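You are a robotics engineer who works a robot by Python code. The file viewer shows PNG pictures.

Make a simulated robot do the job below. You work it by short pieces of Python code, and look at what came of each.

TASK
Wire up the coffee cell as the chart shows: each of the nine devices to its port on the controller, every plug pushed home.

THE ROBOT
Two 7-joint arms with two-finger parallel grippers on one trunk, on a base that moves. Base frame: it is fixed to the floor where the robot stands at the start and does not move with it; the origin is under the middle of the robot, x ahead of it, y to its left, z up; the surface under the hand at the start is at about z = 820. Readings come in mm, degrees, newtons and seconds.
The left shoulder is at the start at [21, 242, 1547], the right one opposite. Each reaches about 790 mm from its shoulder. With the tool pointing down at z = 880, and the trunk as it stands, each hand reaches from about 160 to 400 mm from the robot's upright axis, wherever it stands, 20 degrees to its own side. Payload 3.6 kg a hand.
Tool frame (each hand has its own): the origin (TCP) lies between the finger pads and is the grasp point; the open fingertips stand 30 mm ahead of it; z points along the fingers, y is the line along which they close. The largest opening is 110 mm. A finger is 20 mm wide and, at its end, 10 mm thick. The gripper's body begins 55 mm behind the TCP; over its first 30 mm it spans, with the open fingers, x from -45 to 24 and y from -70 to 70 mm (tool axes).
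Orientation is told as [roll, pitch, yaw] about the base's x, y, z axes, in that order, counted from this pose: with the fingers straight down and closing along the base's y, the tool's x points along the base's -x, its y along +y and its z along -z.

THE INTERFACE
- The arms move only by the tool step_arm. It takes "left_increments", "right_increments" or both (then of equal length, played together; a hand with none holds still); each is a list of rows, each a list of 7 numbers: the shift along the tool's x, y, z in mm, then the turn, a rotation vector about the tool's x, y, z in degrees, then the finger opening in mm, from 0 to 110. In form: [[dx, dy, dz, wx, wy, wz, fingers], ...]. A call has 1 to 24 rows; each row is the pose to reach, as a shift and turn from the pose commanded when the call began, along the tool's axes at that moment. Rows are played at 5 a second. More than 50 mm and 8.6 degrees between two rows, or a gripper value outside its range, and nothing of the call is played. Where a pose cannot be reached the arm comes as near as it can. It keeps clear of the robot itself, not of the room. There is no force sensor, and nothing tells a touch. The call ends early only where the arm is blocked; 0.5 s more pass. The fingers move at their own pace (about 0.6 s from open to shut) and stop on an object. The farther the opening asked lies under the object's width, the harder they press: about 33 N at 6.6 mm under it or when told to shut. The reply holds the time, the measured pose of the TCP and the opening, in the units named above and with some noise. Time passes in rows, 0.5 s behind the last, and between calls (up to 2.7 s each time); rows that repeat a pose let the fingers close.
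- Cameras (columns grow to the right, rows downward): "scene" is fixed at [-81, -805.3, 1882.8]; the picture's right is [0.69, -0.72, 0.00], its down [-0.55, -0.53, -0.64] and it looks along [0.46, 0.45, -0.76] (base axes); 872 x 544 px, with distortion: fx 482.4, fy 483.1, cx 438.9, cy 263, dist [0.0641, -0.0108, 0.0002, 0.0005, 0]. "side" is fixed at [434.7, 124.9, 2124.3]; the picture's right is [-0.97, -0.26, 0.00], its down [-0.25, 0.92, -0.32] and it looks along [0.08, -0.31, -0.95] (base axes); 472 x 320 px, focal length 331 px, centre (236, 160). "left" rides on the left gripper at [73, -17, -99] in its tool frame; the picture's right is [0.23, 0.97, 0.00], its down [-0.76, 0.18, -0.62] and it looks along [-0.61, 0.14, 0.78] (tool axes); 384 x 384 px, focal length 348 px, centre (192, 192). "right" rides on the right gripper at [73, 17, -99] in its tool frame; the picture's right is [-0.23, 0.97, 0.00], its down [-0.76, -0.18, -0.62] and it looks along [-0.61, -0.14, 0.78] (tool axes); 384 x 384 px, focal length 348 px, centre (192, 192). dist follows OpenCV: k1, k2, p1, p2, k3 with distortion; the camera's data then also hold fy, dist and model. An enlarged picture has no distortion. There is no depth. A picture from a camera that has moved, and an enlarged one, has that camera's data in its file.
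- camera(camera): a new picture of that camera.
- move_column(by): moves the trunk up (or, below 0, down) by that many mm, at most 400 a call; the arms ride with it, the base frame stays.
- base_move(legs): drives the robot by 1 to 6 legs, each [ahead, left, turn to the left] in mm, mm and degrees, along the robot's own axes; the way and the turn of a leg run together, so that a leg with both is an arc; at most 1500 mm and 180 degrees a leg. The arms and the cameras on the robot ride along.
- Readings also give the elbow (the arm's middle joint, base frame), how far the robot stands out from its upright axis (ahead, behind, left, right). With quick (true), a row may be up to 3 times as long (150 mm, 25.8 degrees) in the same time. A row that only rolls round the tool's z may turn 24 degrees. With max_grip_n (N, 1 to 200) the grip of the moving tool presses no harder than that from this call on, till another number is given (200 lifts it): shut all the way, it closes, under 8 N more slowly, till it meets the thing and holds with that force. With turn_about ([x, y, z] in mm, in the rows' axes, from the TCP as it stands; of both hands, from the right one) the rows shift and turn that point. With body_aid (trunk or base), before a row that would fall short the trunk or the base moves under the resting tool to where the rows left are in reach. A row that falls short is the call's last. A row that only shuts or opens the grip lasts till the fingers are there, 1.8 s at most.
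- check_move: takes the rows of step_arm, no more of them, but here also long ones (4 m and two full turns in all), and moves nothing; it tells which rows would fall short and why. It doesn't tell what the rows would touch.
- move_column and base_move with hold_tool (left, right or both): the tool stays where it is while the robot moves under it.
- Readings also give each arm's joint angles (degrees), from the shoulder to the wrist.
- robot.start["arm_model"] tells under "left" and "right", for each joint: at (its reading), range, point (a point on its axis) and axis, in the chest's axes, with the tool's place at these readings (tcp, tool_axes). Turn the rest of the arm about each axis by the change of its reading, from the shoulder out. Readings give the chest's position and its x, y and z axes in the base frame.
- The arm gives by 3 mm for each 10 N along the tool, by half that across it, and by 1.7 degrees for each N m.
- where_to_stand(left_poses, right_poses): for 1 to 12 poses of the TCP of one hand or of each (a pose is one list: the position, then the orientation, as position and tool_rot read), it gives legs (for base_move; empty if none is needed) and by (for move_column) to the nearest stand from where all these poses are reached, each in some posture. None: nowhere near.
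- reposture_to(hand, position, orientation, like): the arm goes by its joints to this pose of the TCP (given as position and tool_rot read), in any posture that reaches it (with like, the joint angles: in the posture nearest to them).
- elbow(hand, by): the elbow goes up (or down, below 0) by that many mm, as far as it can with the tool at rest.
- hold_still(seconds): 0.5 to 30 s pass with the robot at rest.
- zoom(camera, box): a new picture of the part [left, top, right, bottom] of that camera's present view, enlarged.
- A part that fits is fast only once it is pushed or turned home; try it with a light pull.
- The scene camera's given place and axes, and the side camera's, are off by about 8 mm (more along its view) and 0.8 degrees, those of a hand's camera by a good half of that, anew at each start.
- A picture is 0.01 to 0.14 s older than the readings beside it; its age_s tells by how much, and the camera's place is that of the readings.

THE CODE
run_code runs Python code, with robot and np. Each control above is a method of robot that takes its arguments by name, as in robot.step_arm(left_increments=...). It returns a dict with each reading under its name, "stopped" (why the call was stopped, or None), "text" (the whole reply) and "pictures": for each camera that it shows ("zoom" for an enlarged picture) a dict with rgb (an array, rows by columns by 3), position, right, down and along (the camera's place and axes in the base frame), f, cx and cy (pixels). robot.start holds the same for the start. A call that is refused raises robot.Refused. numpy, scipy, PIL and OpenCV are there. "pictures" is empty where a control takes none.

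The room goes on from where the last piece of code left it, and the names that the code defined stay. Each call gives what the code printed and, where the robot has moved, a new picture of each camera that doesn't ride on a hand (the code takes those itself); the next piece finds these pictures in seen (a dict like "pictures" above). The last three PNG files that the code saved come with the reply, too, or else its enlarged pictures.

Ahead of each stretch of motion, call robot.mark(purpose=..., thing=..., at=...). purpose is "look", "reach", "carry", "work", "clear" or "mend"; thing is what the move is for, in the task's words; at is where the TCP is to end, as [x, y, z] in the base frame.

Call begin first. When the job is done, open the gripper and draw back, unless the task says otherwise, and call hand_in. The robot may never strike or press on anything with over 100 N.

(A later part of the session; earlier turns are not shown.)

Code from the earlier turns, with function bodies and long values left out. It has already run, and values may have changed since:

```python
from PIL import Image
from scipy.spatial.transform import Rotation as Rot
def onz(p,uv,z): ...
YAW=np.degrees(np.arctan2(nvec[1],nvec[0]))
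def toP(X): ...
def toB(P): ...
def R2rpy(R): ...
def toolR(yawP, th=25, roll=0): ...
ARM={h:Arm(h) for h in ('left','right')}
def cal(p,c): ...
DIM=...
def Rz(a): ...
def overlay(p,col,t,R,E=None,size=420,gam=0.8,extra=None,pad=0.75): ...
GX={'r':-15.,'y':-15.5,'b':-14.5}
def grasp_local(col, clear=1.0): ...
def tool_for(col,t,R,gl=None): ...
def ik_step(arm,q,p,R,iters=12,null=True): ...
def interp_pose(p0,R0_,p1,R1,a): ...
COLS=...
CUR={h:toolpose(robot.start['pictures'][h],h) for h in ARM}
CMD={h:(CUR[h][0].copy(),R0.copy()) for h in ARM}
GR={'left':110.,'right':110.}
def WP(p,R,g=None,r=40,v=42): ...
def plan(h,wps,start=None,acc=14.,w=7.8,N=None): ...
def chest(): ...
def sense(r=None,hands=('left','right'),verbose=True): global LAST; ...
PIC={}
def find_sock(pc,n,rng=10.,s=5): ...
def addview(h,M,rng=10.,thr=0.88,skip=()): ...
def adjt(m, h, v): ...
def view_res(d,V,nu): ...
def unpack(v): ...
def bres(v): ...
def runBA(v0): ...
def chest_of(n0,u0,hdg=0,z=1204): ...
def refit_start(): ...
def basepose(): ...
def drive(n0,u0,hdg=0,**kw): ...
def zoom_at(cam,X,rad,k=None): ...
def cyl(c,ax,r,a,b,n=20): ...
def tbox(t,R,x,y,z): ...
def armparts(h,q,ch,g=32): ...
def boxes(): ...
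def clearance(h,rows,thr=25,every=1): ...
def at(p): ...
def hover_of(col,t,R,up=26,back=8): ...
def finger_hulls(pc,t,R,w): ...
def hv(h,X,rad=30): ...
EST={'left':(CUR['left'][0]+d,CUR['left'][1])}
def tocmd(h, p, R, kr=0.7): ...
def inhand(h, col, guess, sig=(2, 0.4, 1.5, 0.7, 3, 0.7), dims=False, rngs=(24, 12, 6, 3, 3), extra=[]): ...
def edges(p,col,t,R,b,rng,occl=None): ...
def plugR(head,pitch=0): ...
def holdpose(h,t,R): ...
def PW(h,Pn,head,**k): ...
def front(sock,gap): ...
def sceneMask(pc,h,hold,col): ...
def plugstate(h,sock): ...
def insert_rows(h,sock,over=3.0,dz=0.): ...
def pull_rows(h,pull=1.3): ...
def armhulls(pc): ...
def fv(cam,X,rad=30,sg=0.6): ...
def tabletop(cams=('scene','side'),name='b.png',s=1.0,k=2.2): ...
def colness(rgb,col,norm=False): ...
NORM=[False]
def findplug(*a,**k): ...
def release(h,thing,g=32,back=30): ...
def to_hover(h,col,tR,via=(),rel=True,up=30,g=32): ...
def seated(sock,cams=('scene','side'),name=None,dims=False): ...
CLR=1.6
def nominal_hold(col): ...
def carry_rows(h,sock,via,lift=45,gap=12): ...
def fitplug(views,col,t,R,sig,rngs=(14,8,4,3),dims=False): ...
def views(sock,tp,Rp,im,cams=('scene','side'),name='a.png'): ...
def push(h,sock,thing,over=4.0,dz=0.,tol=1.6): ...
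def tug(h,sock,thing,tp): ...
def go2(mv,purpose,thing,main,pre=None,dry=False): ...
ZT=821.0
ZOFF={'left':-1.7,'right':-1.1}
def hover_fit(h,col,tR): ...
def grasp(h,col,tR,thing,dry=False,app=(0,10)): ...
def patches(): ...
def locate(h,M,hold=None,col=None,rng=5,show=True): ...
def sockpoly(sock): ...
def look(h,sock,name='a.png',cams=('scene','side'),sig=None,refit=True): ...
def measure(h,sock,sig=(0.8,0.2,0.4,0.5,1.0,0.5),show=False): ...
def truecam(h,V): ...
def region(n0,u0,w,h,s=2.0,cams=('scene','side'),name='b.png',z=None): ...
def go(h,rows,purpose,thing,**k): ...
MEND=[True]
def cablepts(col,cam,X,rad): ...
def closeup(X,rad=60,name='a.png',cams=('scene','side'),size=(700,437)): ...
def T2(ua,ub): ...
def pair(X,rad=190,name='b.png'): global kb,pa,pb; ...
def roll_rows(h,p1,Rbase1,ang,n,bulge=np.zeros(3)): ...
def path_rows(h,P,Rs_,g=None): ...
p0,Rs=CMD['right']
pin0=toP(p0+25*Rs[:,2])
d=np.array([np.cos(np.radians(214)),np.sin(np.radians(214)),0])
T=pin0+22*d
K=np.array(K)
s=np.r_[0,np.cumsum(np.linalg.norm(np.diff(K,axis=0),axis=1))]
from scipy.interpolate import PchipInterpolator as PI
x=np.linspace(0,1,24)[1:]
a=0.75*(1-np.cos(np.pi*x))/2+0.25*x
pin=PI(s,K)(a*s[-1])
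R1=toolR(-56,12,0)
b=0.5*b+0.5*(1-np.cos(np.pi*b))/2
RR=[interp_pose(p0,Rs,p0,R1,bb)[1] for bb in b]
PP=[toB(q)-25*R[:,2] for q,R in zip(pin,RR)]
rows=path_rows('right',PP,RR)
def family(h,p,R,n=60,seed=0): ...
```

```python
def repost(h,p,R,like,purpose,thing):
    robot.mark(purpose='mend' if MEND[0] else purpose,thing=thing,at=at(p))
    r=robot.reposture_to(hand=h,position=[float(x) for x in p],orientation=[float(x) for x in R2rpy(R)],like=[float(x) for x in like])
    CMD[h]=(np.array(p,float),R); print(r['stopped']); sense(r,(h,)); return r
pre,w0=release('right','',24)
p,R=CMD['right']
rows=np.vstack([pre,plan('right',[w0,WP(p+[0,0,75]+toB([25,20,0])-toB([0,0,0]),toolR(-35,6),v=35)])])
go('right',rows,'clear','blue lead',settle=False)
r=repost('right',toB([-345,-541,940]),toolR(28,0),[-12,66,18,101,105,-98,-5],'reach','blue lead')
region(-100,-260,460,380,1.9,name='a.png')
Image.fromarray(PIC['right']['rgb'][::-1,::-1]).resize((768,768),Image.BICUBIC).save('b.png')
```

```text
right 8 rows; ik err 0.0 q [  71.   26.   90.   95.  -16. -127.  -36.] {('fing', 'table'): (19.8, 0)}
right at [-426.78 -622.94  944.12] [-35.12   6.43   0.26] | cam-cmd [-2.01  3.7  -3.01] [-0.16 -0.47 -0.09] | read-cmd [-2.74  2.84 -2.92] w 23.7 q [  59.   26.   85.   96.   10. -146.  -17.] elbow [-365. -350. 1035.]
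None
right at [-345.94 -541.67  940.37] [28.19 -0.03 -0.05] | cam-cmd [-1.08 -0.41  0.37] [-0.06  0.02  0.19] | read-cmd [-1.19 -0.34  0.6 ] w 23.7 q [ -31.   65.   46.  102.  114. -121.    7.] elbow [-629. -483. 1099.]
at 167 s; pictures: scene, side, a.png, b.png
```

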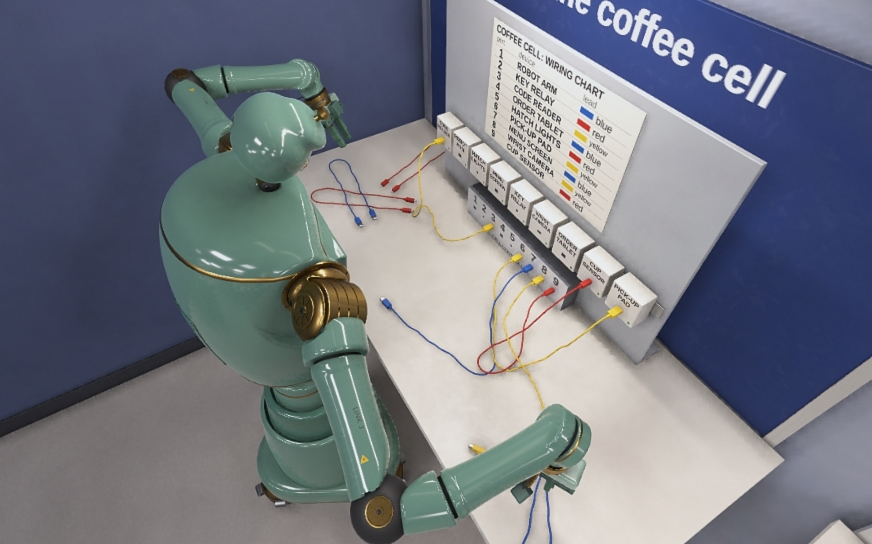

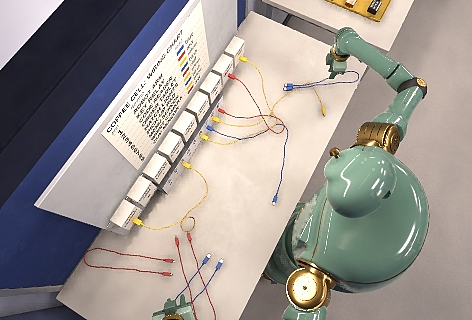

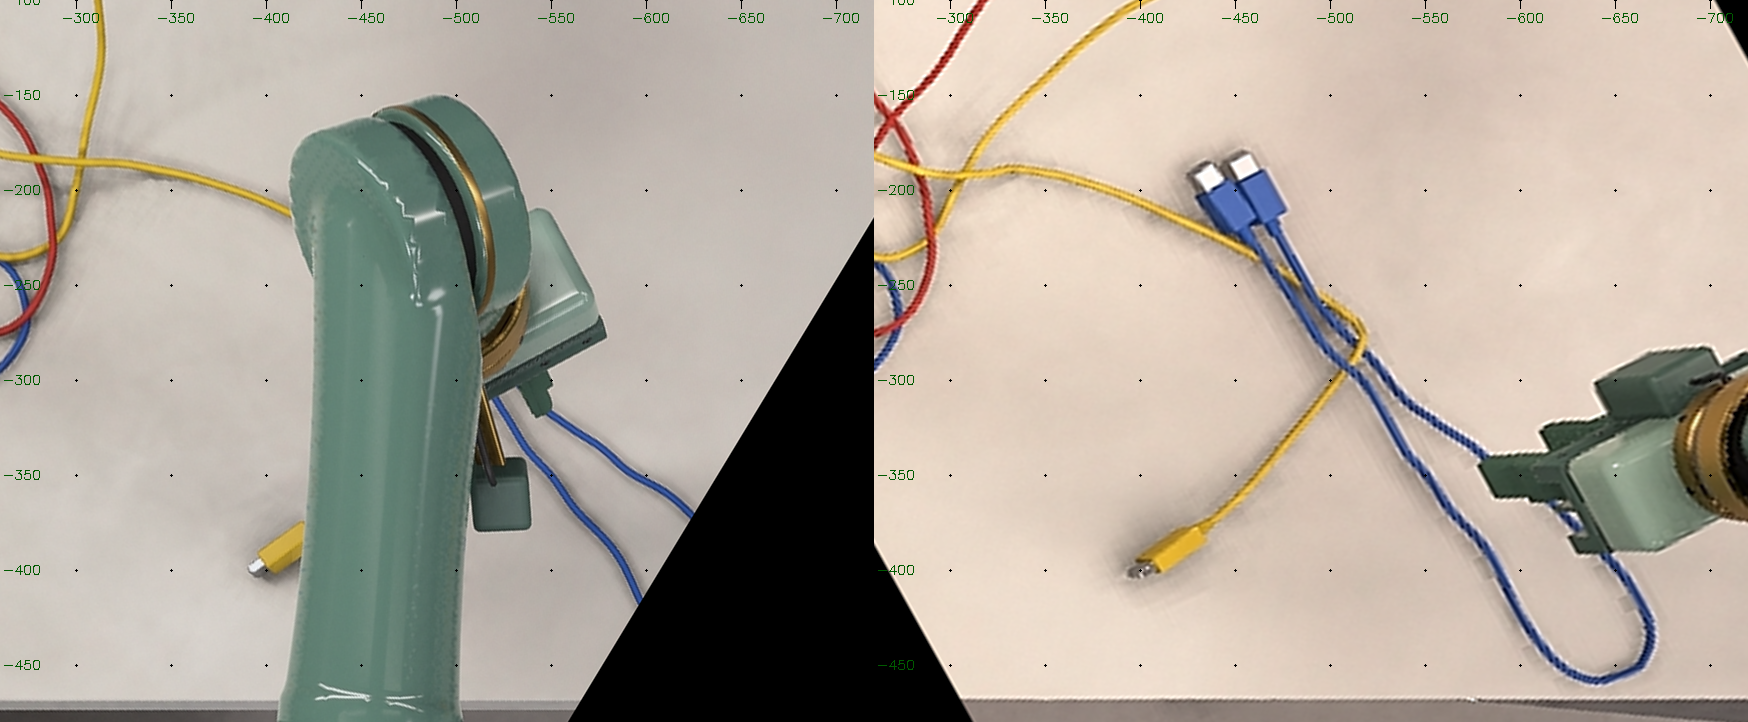

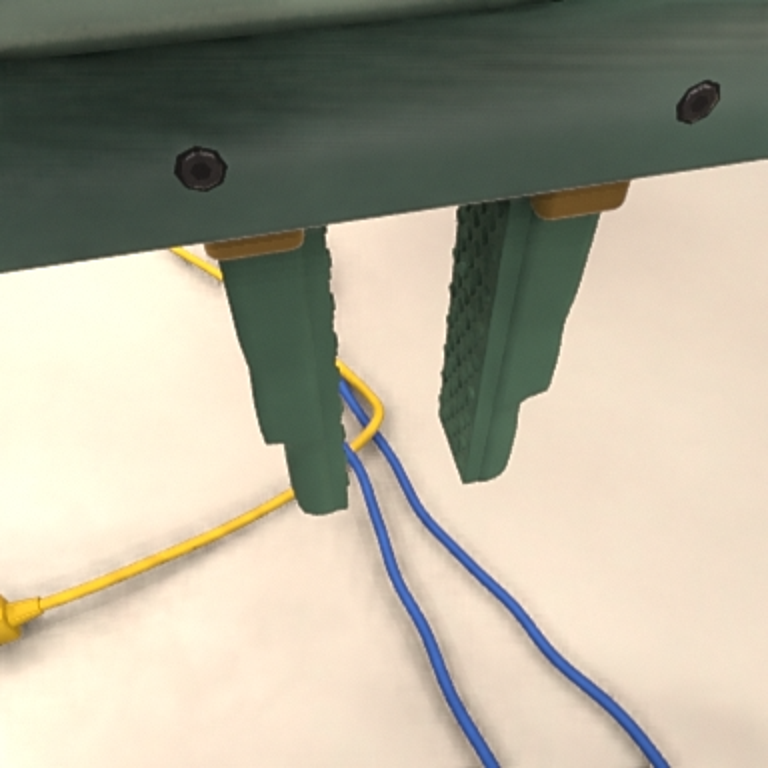

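```python
pc=truecam(PIC['right'],'right') if False else None
```

```text
at 167 s; pictures: none, as the robot has not moved
```

```python
pc=cal(PIC['right'],'right')
for uv in [(380,540),(400,585),(420,620),(440,675),(460,715),(430,525),(480,578),(520,615)]:
    print(uv,toP(onz(pc,np.array([384-uv[0]/2,384-uv[1]/2]),ZT+2)))
P=cablepts('b','right',toB([-335,-537,ZT+2]),22) if 'b' in COLS or True else None
print(P[::6])
```

```text
(380, 540) [-324.32 -531.72  823.  ]
(400, 585) [-338.03 -542.23  823.  ]
(420, 620) [-347.56 -551.16  823.  ]
(440, 675) [-362.25 -560.79  823.  ]
(460, 715) [-371.68 -568.76  823.  ]
(430, 525) [-314.39 -546.93  823.  ]
(480, 578) [-328.89 -567.02  823.  ]
(520, 615) [-337.75 -581.45  823.  ]
[[-313.12 -526.38]
 [-313.62 -526.62]
 [-314.12 -547.38]
 [-314.62 -547.88]
 [-315.12 -548.38]
 [-315.62 -527.62]
 [-315.87 -549.38]
 [-316.37 -528.12]
 [-316.62 -550.38]
 [-316.87 -551.12]
 [-317.37 -551.38]
 [-317.62 -552.12]
 [-318.12 -529.38]
 [-318.37 -552.88]
 [-318.87 -529.88]
 [-319.37 -530.12]
 [-320.37 -530.62]
 [-320.87 -531.12]
 [-321.62 -531.62]
 [-323.12 -532.38]
 [-324.12 -532.88]
 [-325.37 -533.62]
 [-326.62 -534.38]
 [-327.62 -535.12]
 [-328.87 -535.62]
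 [-330.12 -536.38]
 [-331.37 -537.38]
 [-332.37 -537.88]
 [-333.87 -538.88]
 [-335.12 -539.88]
 [-336.37 -540.62]
 [-337.37 -541.38]
 [-338.62 -542.38]
 [-339.87 -543.62]
 [-340.62 -544.38]
 [-341.37 -545.12]
 [-342.12 -545.88]
 [-342.87 -546.62]
 [-343.62 -547.38]
 [-344.87 -548.38]
 [-346.37 -549.88]
 [-347.12 -550.62]
 [-347.87 -551.38]
 [-349.12 -552.38]
 [-350.37 -553.38]
 [-351.37 -554.88]]
at 167 s; pictures: 1237_zoom.png
```

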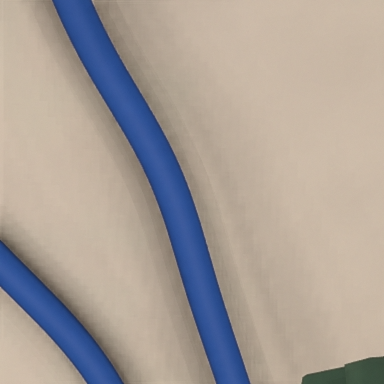

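```python
h='right'; EST[h]=CUR[h]
gp=toB([-355,-556.5,849.6]); p,Rc=tocmd(h,gp,toolR(38,0))
rows=plan(h,[WP(p+[0,0,35],Rc,g=18,r=15,v=25),WP(p,Rc,v=12)],acc=9); rows=np.vstack([rows,np.r_[rows[-1][:6],0]])
go(h,rows,'reach','blue lead',settle=False,thr=5)
Image.fromarray(PIC['right']['rgb'][::-1,::-1]).resize((768,768),Image.BICUBIC).save('b.png')
```

```text
right 8 rows; ik err 0.0 q [ -22.   58.   32.   93.   97. -109.  -17.] {('fing', 'table'): (-1.8, 6)}
right at [-354.1  -554.96  850.45] [38.08 -0.04  0.01] | cam-cmd [0.17 0.86 1.22] [-0.05  0.06  0.22] | read-cmd [-0.43 -0.91  1.57] w 2.9 q [ -22.   57.   33.   93.   97. -110.  -17.] elbow [-627. -459. 1053.]
at 169 s; pictures: scene, side, b.png
```

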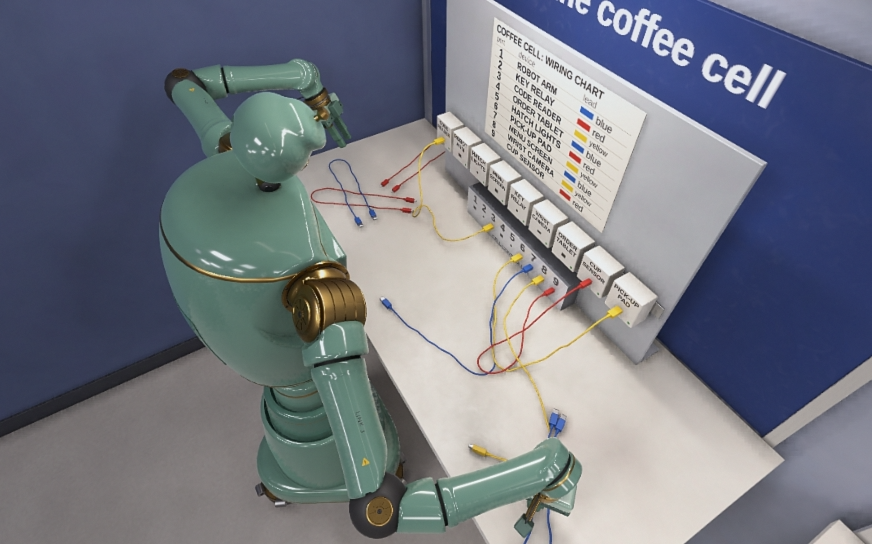

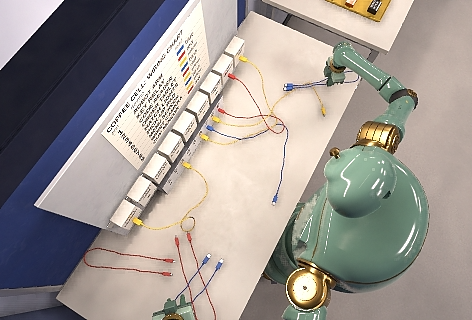

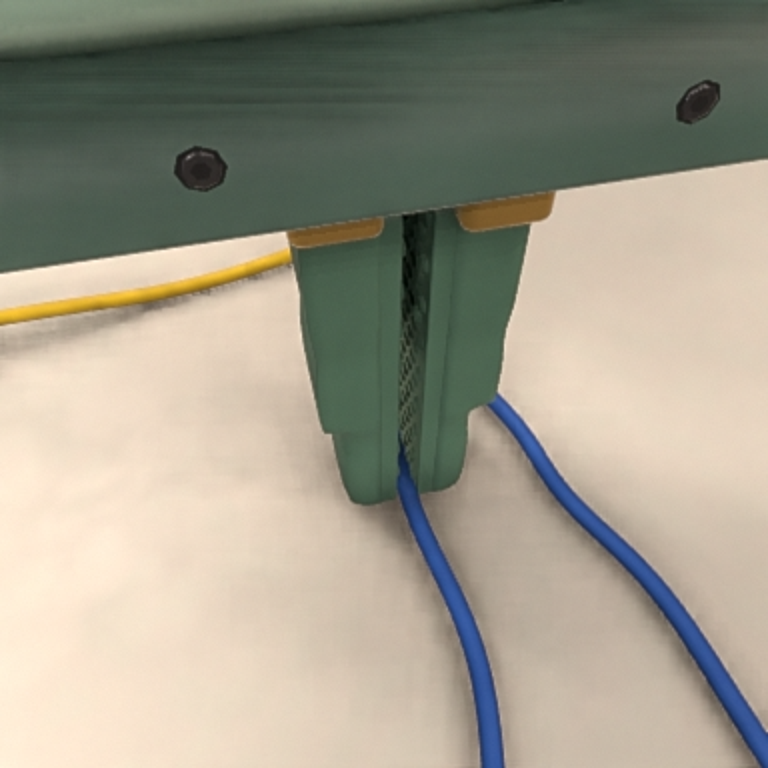

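```python
wps=[WP(toB([-335,-547,935]),toolR(38,0),r=50,v=34),WP(toB([-290,-522,1075]),toolR(32,0),r=45,v=32),WP(toB([-262,-592,1068]),toolR(12,0),r=35,v=26),
     WP(toB([-290,-598,1012]),toolR(5,0),r=35,v=28),WP(toB([-362,-602,945]),toolR(4,0),r=40,v=32),WP(toB([-392,-603,872]),toolR(4,0),v=28)]
rows=plan('right',wps,acc=12); print(len(rows))
r=go('right',rows,'carry','blue lead',settle=len(rows)<24)
region(-100,-260,460,380,1.9,name='a.png')
Image.fromarray(PIC['right']['rgb'][::-1,::-1]).resize((768,768),Image.BICUBIC).save('b.png')
```

```text
21
right 22 rows; ik err 0.0 q [ -25.   55.   44.   88.  100. -116.    9.] {('fing', 'table'): (4.9, 0)}
right at [-393.11 -602.39  872.6 ] [ 4.34 -0.13  0.14] | cam-cmd [-0.92  0.87  0.6 ] [0.16 0.1  0.34] | read-cmd [ 1.33  0.86 -0.7 ] w 2.9 q [ -32.   59.   44.   88.  102. -108.    8.] elbow [-647. -470. 1080.]
at 174 s; pictures: scene, side, a.png, b.png
```

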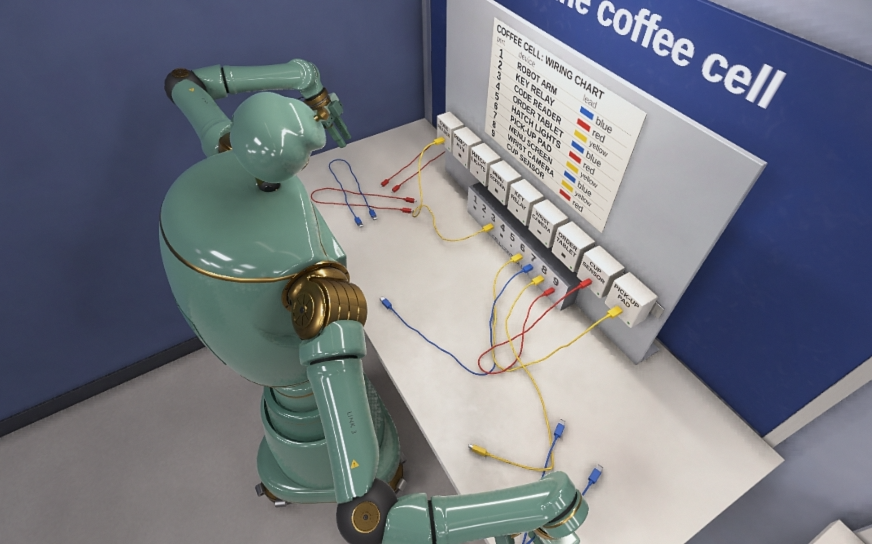

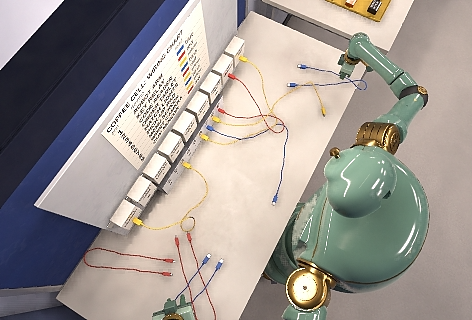

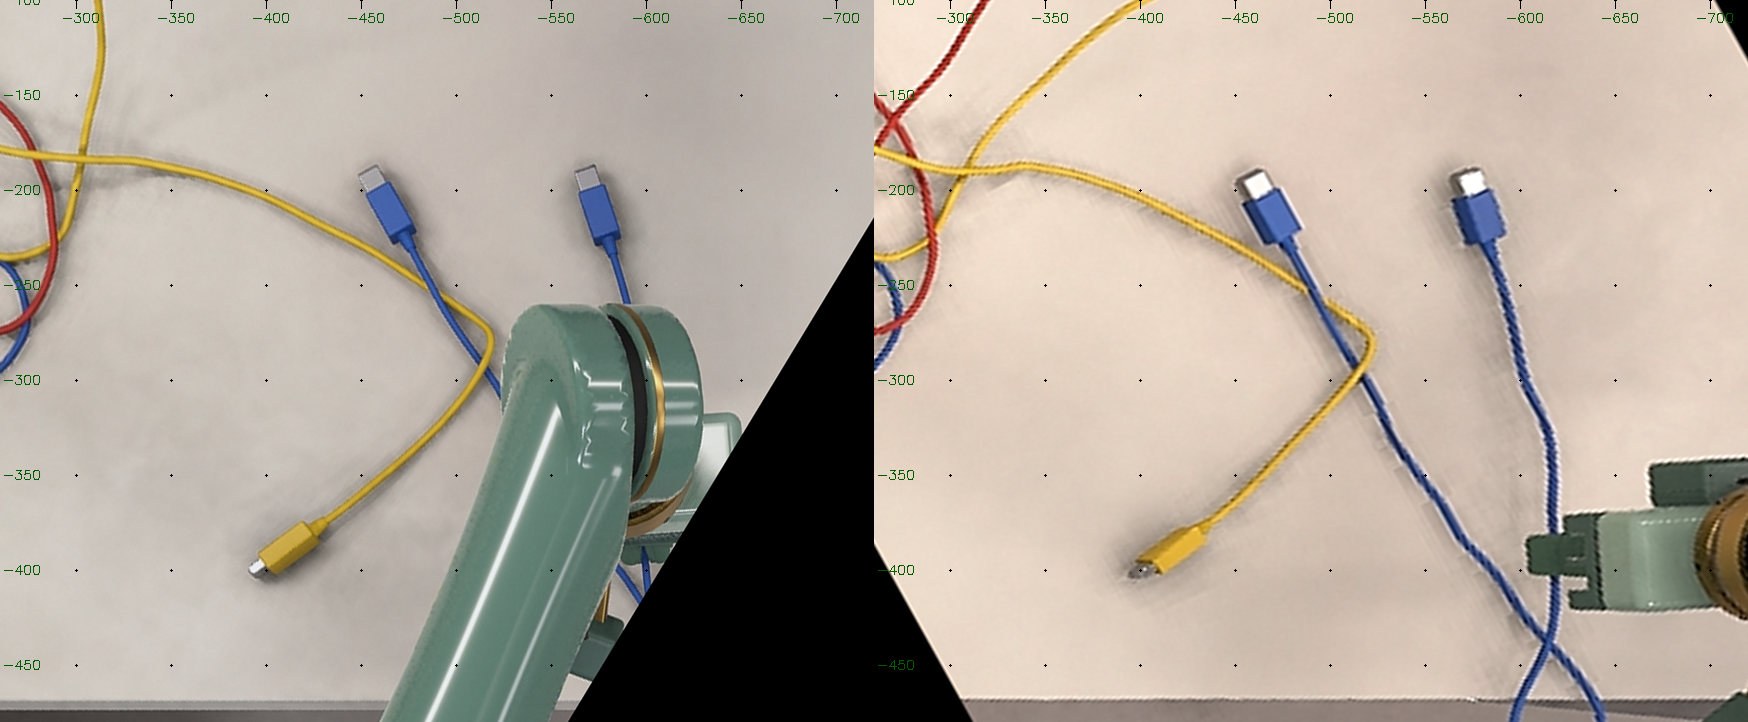

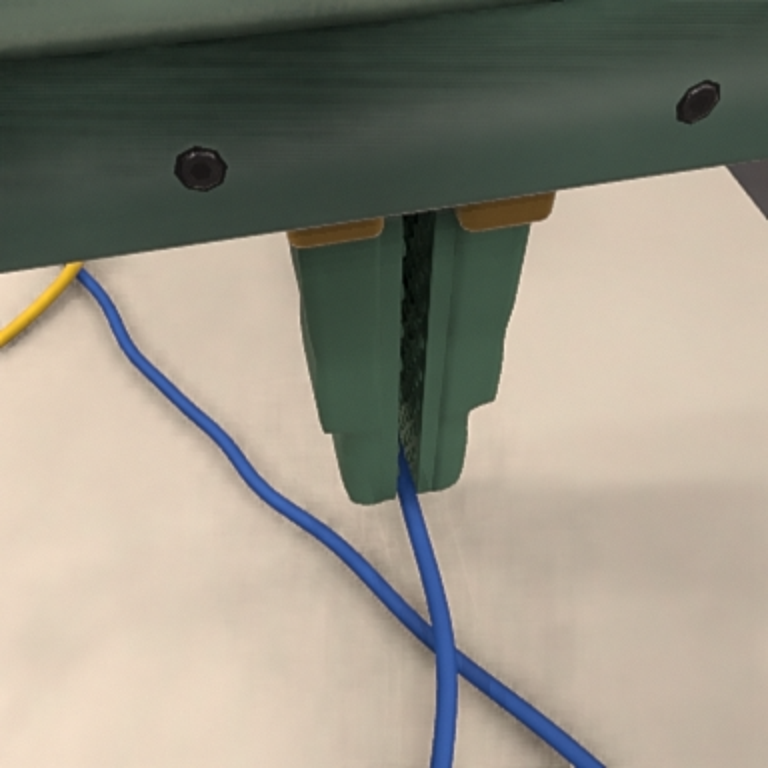

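```python
print(COLS.keys() if isinstance(COLS,dict) else COLS, DIM)
tR0=findplug('b',(-212,-465),27,cams=('scene',))
rows=to_hover('right','b',tR0,via=[WP(toB([-340,-560,925]),toolR(14,10),r=50)],rel=True,up=18,g=30)
go('right',rows,'reach','blue plug')
tR,im=hover_fit('right','b',tR0); Image.fromarray(im).save('b.png')
print(toP(tR[0]))
```

```text
dict_keys(['P1', 'P2', 'P3', 'P4', 'P5', 'P6', 'P7', 'P8', 'P9', 'ROBOT', 'KEY', 'CODE', 'ORDER', 'HATCH', 'PICK', 'MENU', 'WRIST', 'CUP']) {'r': {'b': [27.85, 11.85, 11.5], 't': [9.5, 5.5, 5.5, 1.5]}, 'y': {'b': [np.float64(29.314260550467893), np.float64(16.650408422455676), np.float64(9.726692328233955)], 't': [9.0, 12.0, 4.5, 2.0]}, 'b': {'b': [25.5, 14.85, 12.65], 't': [13.0, 12.0, 8.0, 2.0]}}
plug front [-203.52 -461.14  827.33] heading,pitch,roll [29.24 -0.    0.17] n [138] med 0.28
right 11 rows; ik err 0.0 q [ -5.  55.  22.  95. 100. -94. -10.] {}
right at [-234.36 -479.    880.67] [29.45 24.87  0.05] | cam-cmd [-0.33 -0.55  1.37] [-0.15  0.09  0.23] | read-cmd [ 0.72 -0.47  0.7 ] w 29.8 q [ -9.  59.  20.  95. 101. -88. -11.] elbow [-586. -464. 1049.]
hover fit (plug frame) [ 0.38 -2.22 -0.53 -0.19 -0.07 -0.17] n [154] 0.3
[-202.1  -462.89  825.69]
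at 176 s; pictures: scene, side, b.png
```

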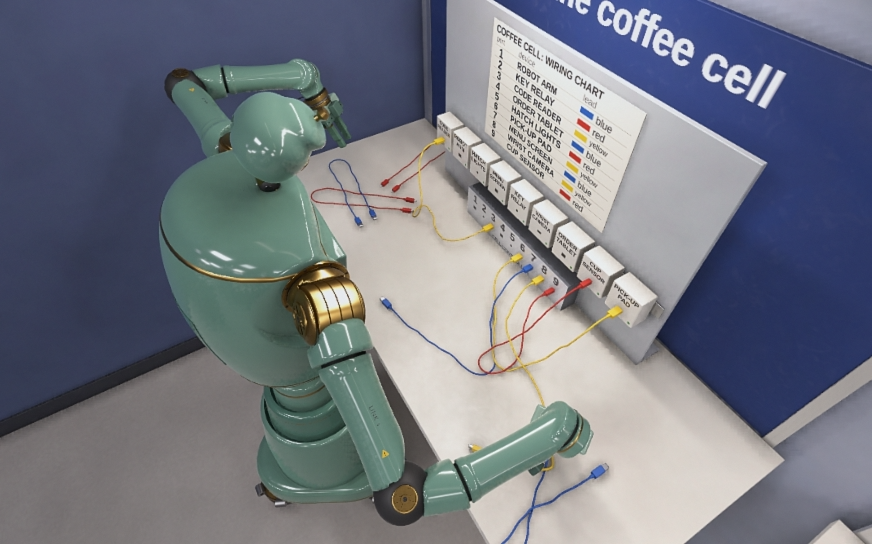

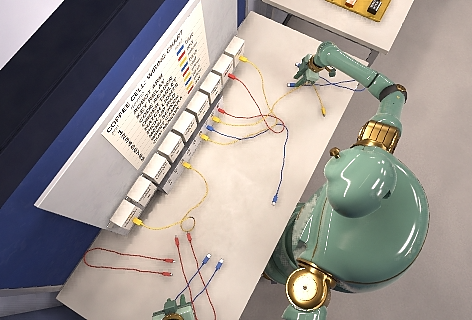

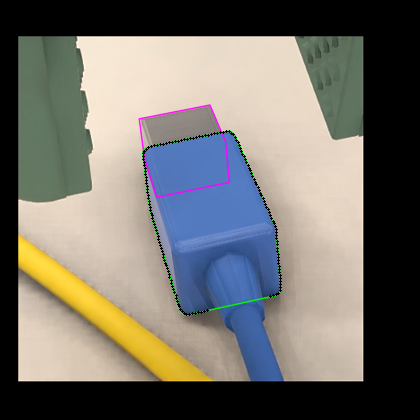

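```python
print(CLR); C0=CLR; CLR=4.6; GR['right']=25.
im=grasp('right','b',tR,'blue plug'); CLR=C0
Image.fromarray(im).save('b.png')
```

```text
1.6
right 6 rows; ik err 0.0 q [ -4.  57.  15.  91.  98. -85. -14.] {('fing', 'table'): (1.6, 5)}
right at [-226.8  -475.68  855.23] [28.97 24.99 -0.05] | cam-cmd [-1.14  0.09  1.34] [-0.15  0.06  0.03] | read-cmd [-0.34  0.92  0.11] w 13.8 q [ -4.  56.  16.  92.  97. -86. -13.] elbow [-581. -451. 1031.]
hold vs nominal [-0.75 -0.12  0.03 -0.21 -0.09  0.45] n [52] 0.31
at 178 s; pictures: scene, side, b.png
```

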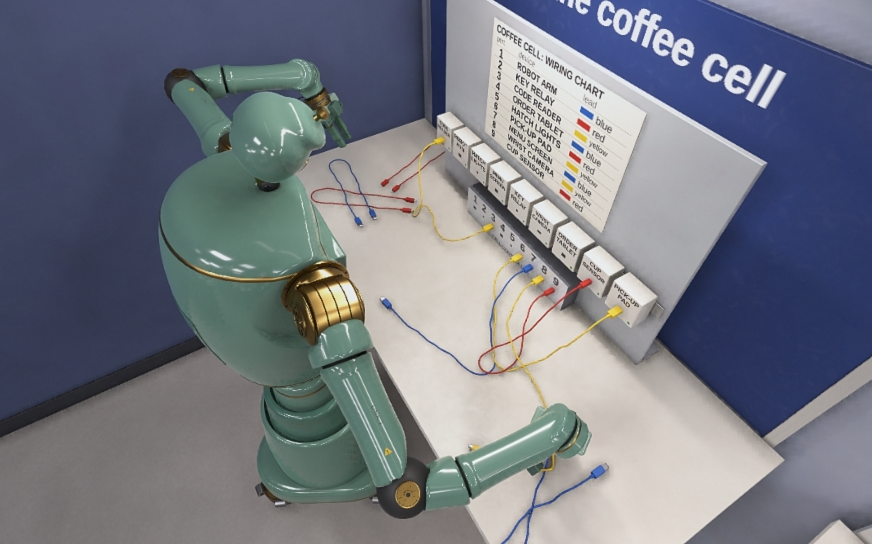

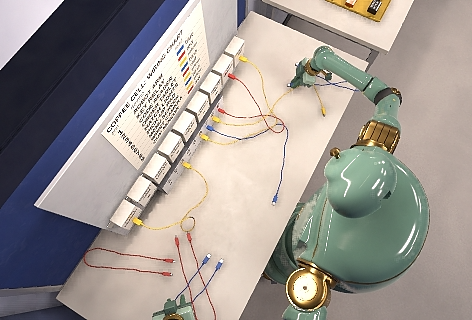

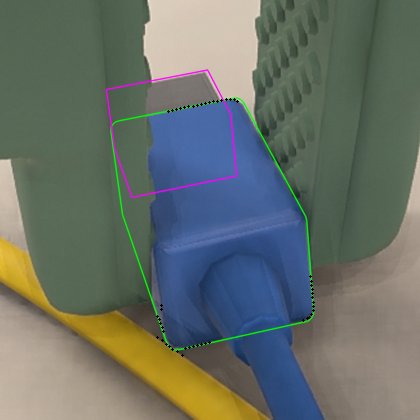

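```python
h='right'
wps=[PW(h,[-203,-461,856],31,r=20,v=20),PW(h,[-232,-418,860],55,r=25,v=26),PW(h,[-280,-392,848],82,r=15,v=24),PW(h,[-283,-388,828],84,v=12)]
rows=plan(h,wps,acc=10); r=go(h,rows,'carry','blue plug')
region(-130,-260,460,340,1.9,name='a.png')
Image.fromarray(PIC['right']['rgb'][::-1,::-1]).resize((768,768),Image.BICUBIC).save('b.png')
```

```text
right 16 rows; ik err 0.0 q [ -8.  64.   9.  96. 120. -99. -55.] {('fing', 'table'): (5.2, 14)}
right at [-287.26 -413.5   857.11] [83.16 24.93  0.33] | cam-cmd [-1.07  1.01 -0.47] [ 0.05  0.07 -0.24] | read-cmd [-0.04  0.3  -0.48] w 13.8 q [  -7.   60.   13.   96.  119. -106.  -51.] elbow [-582. -459. 1045.]
at 181 s; pictures: scene, side, a.png, b.png
```

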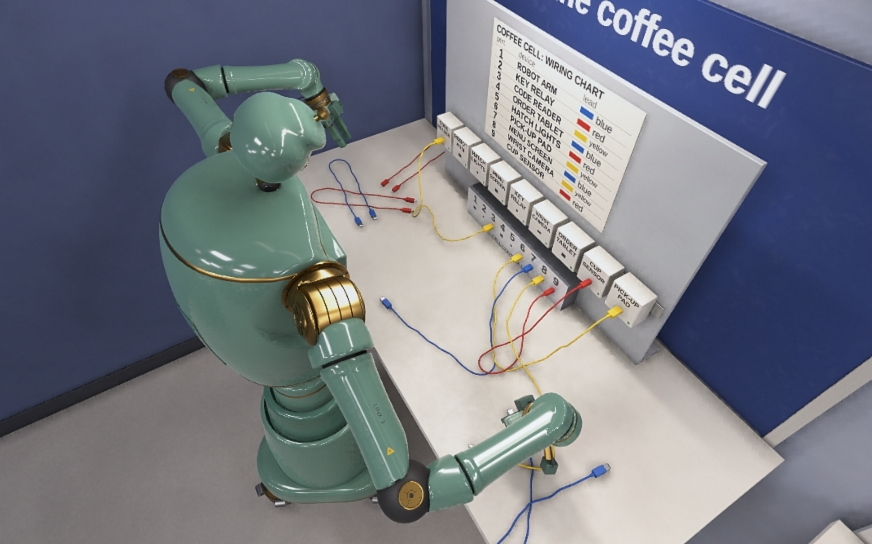

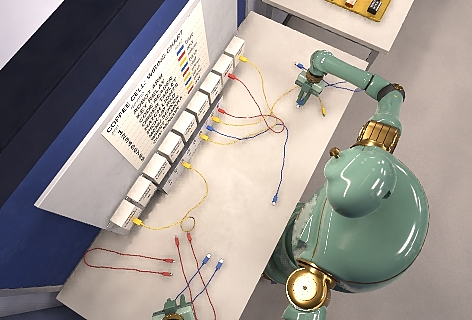

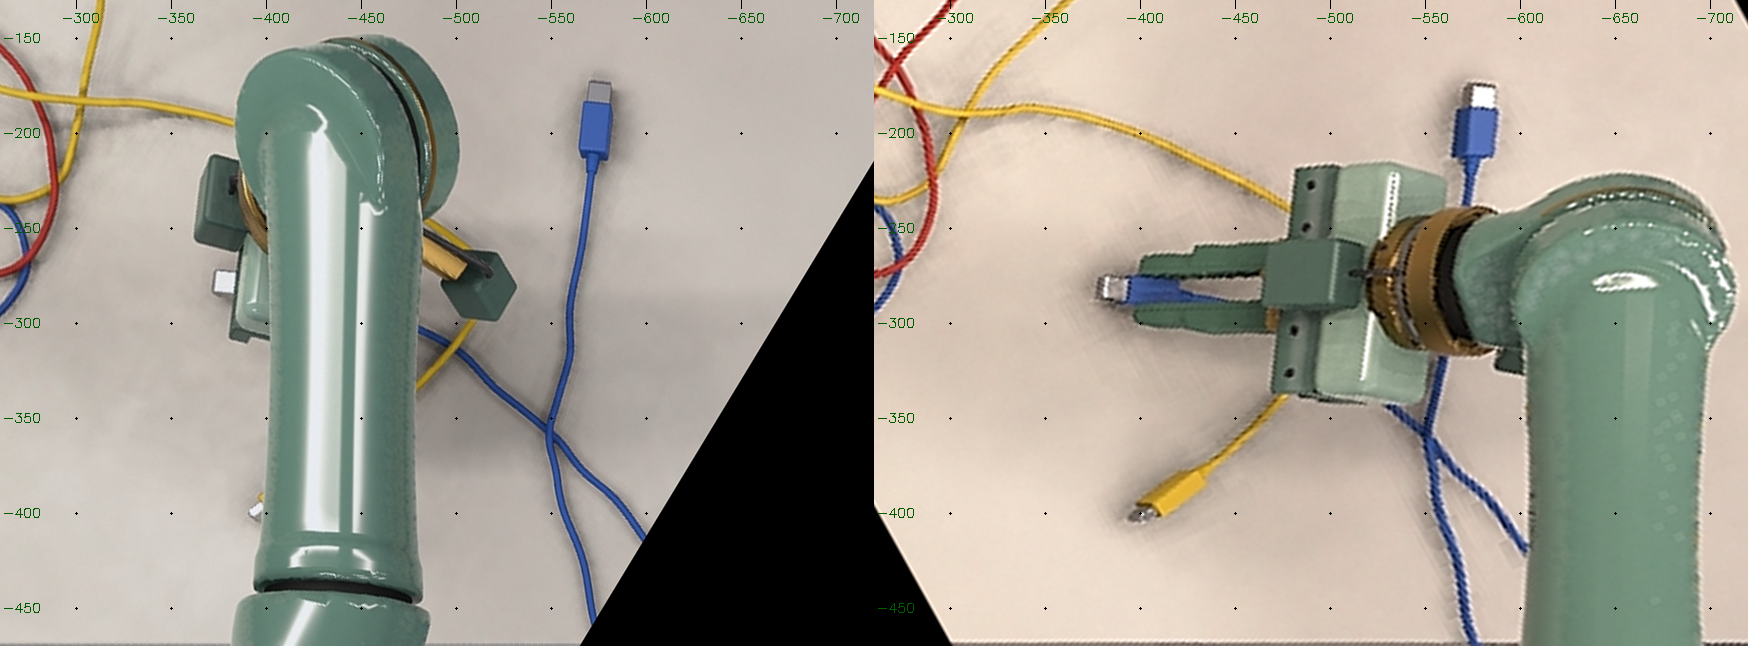

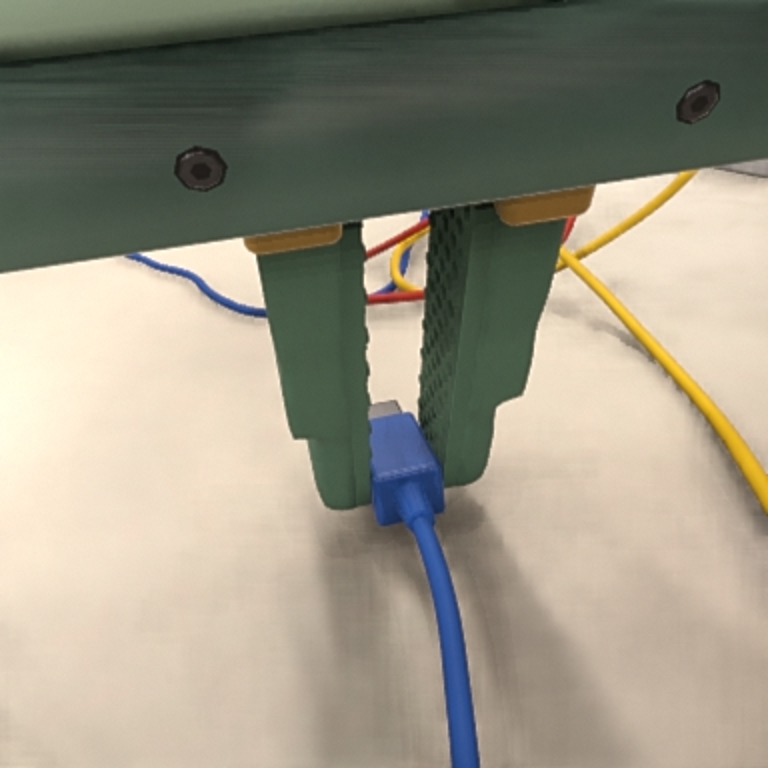

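```python
closeup(toB([-310,-500,826]),45,'a.png',cams=('scene',),size=(900,600))
```

```text
at 181 s; pictures: a.png
```

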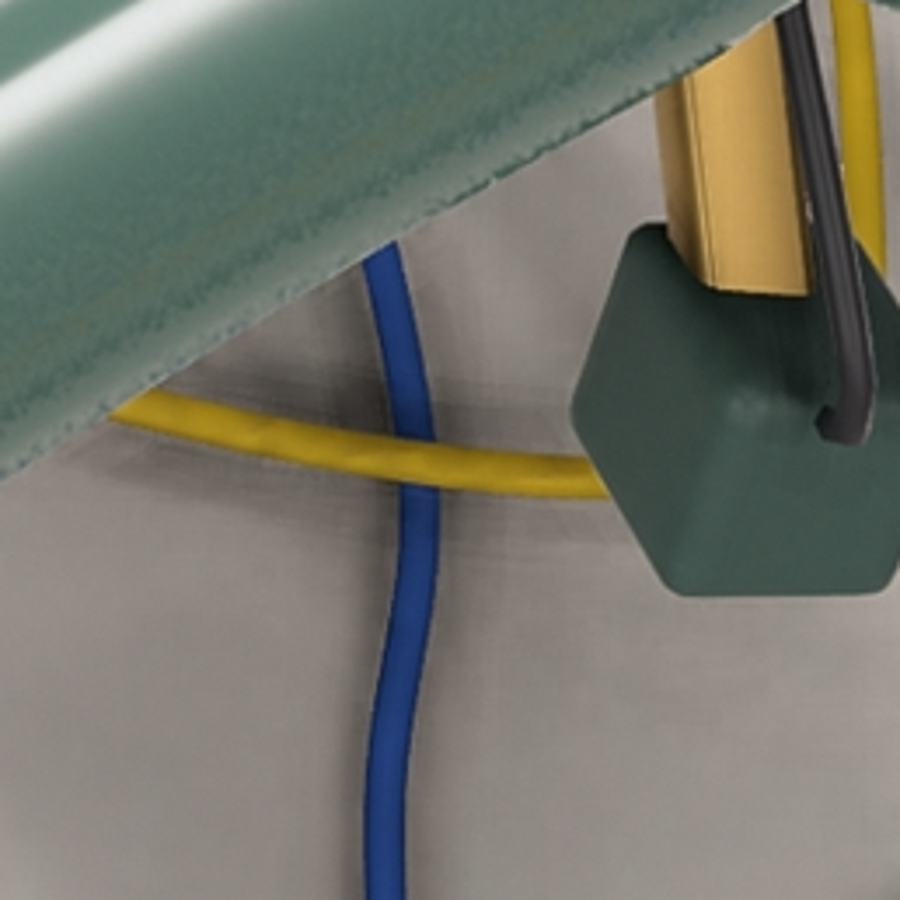

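```python
def Rx(a): return Rot.from_euler('x',a,degrees=True).as_matrix()
by=DIM['y']['b']
t0=toB([-396,-399,ZT+by[1]/2]); R0y=plugR(124)@Rx(90)
Vs=[fv('side',t0-R0y[:,0]*12,40)]; NORM[0]=True
t,R,E,info=fitplug(Vs,'y',t0,R0y,[4,0.2,4,0.5,15,0.5],rngs=(14,8,6,4,3)); NORM[0]=False
hdY=np.degrees(np.arctan2(*(Rz(-YAW)@R[:,0])[[1,0]])); print(toP(t),hdY,info['n'],info['med'])
tY=t.copy(); tY[2]=ZT+by[2]/2; RY=plugR(hdY)
# hover so that the plug stands near the finger on the table-edge side and falls toward the panel
lat=RY[:,1]; print('plug left dir',Rz(-YAW)@lat)
tR0=(tY-lat*7,RY)
rows=to_hover('right','y',tR0,via=[WP(toB([-325,-425,915]),toolR(100,25),r=40)],rel=True,up=12,g=32)
go('right',rows,'reach','yellow plug')
V=hv('right',t-R[:,0]*10,28)
tE,RE,E,info=fitplug([V],'y',t+[0,0,ZOFF['right']],R,[3,0.5,3,1,3,0.5],rngs=(30,14,6,3,3)); print(info['x'][:6],info['n'],info['med'],toP(tE))
Image.fromarray(overlay(V[0],'y',tE,RE,E[0],500,pad=1.0)[::-1,::-1]).save('b.png')
region(-130,-260,460,340,1.9,name='a.png')
```

```text
[-398.47 -401.57  829.33] 126.10661587616679 [54] 0.05746537937954027
plug left dir [-0.81 -0.59  0.  ]
right 11 rows; ik err 0.0 q [ -29.   69.   25.  103.  130. -116.  -84.] {('fing', 'table'): (5.2, 0)}
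right at [-369.48 -427.94  879.95] [126.13  25.22  -0.04] | cam-cmd [ 1.64 -1.73  0.66] [0.21 0.04 0.01] | read-cmd [ 0.59 -0.46  0.61] w 31.7 q [ -21.   63.   23.  103.  132. -128.  -77.] elbow [-610. -473. 1073.]
[-1.57  0.13 -1.05 -0.    0.17  0.14] [104] 0.24570130576632088 [-398.39 -403.45  828.36]
at 184 s; pictures: scene, side, b.png, a.png
```

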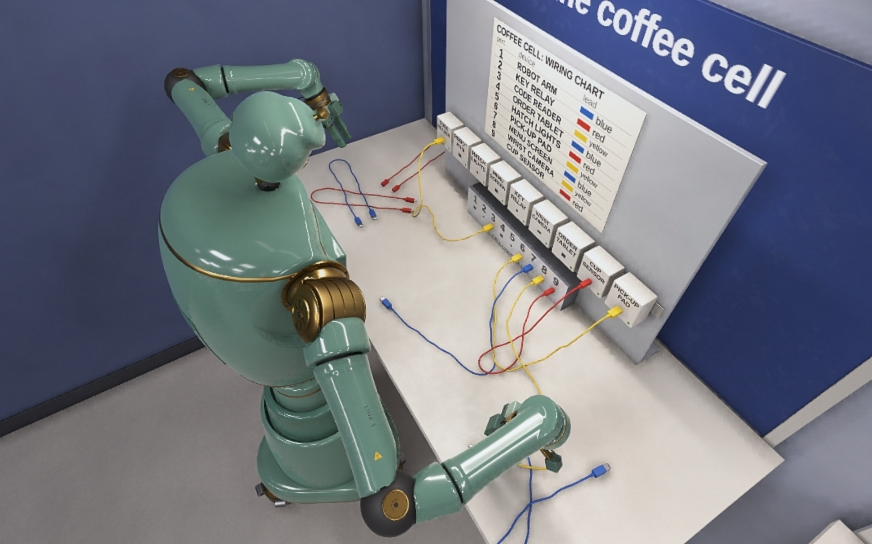

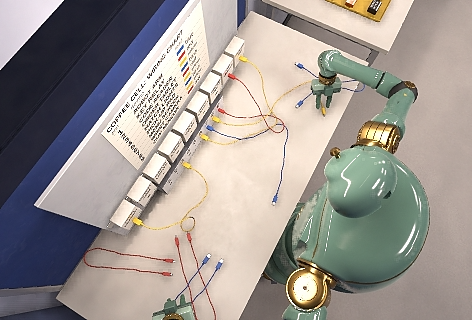

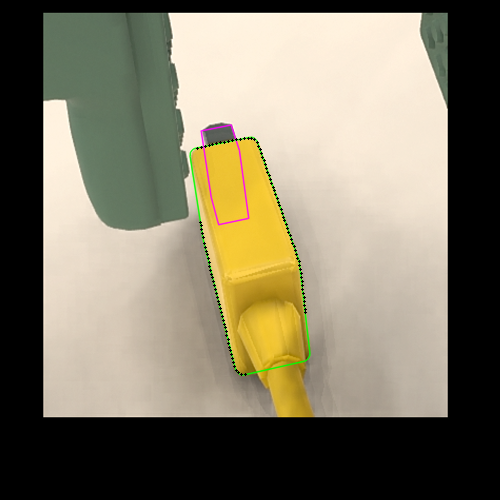

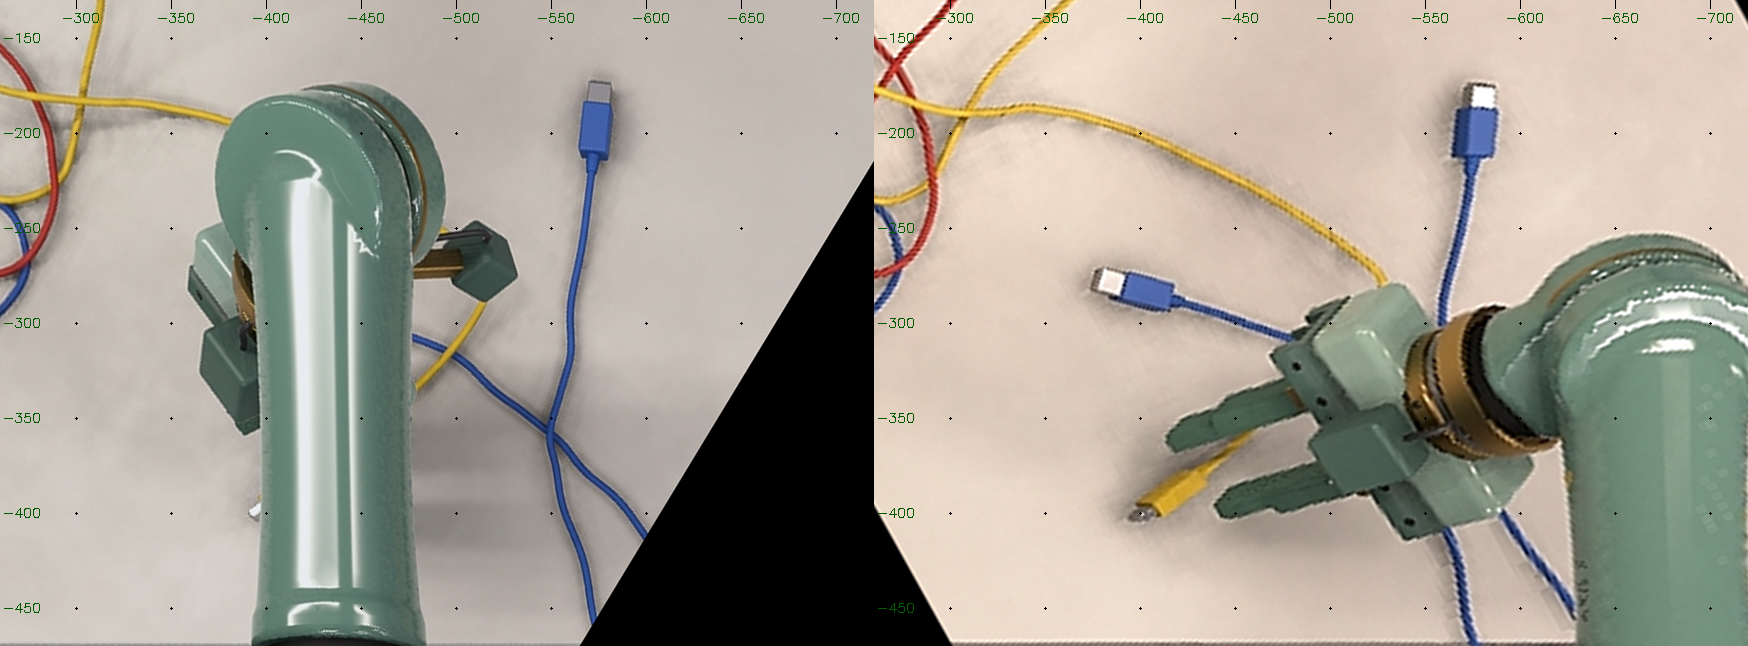

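```python
h='right'; EST[h]=CUR[h]; print(GX)
fw=RE[:,0]*[1,1,0]; fw/=np.linalg.norm(fw); RYn=Rz(np.degrees(np.arctan2(fw[1],fw[0]))); lat=RYn[:,1]
tF=tE.copy(); tF[2]=tE[2]-by[1]/2+by[2]/2
def hp_(l,hh,f=0): 
    gp,gR=tool_for('y',tF+lat*l+fw*f,RYn,grasp_local('y',hh)); return tocmd(h,gp,gR)
wps=[WP(*hp_(-8.0,16,4),r=4,v=14),WP(*hp_(-8.8,9.5,5),r=1.0,v=7)]
rows1=plan(h,wps,acc=7)
p_,R_=hp_(-8.8,9.5,5); rows2=np.array([np.r_[CMD[h][1].T@(hp_(l,hh,f)[0]-CMD[h][0]),rows1[-1][3:]] for l,hh,f in [(-12,10,5),(-17,12.5,5),(-21.5,15,5),(-20,19,1),(-15,20,-3),(-13.2,20,-5)]])
rows=np.vstack([rows1,rows2]); go(h,rows,'work','yellow plug (tip it flat)',thr=12)
tR0=(tF-lat*13.2-[0,0,ZOFF[h]],RYn)
tR,im=hover_fit(h,'y',tR0); Image.fromarray(im).save('b.png')
```

```text
{'r': -15.0, 'y': -15.5, 'b': -14.5}
right 11 rows; ik err 0.0 q [ -28.   70.   21.  104.  128. -112.  -85.] {('fing', 'table'): (7.9, 3)}
right at [-369.16 -420.44  871.28] [126.17  25.17  -0.12] | cam-cmd [1.12 0.42 0.61] [ 0.35 -0.01 -0.15] | read-cmd [-0.8  -0.7  -0.17] w 31.7 q [ -20.   61.   22.  104.  130. -128.  -76.] elbow [-613. -470. 1065.]
hover fit (plug frame) [ 1.97  3.17  0.07  0.07  0.01 -1.62] n [67] 0.27
at 186 s; pictures: scene, side, b.png
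```

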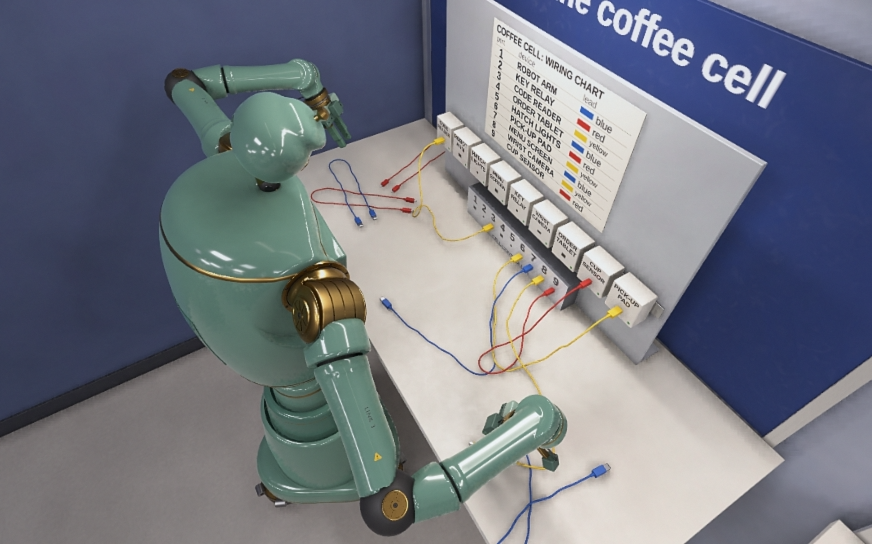

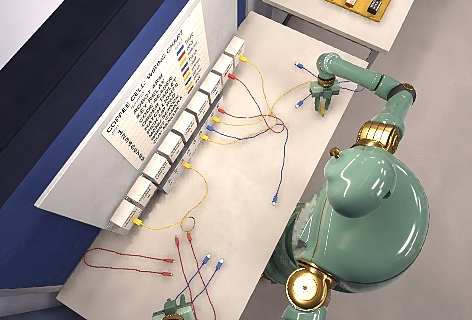

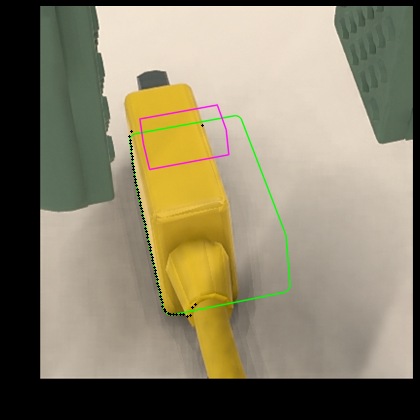

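```python
V=hv('right',tE-lat*6-fw*10,28)
tE2,RE2,E,info=fitplug([V],'y',tE-lat*6,RE,[3,0.5,4,2,4,0.5],rngs=(30,14,6,3,3)); print(info['x'][:6],info['n'],info['med'],(tE2-tE)@RYn)
Image.fromarray(overlay(V[0],'y',tE2,RE2,E[0],500,pad=1.0)[::-1,::-1]).save('b.png')
closeup(tE2,30,'a.png',cams=('side',),size=(600,600))
```

```text
[ 2.3   0.02  0.62  0.25 -1.58  0.18] [123] 0.3352382509826794 [ 2.3  -6.62  0.02]
at 186 s; pictures: b.png, a.png
```

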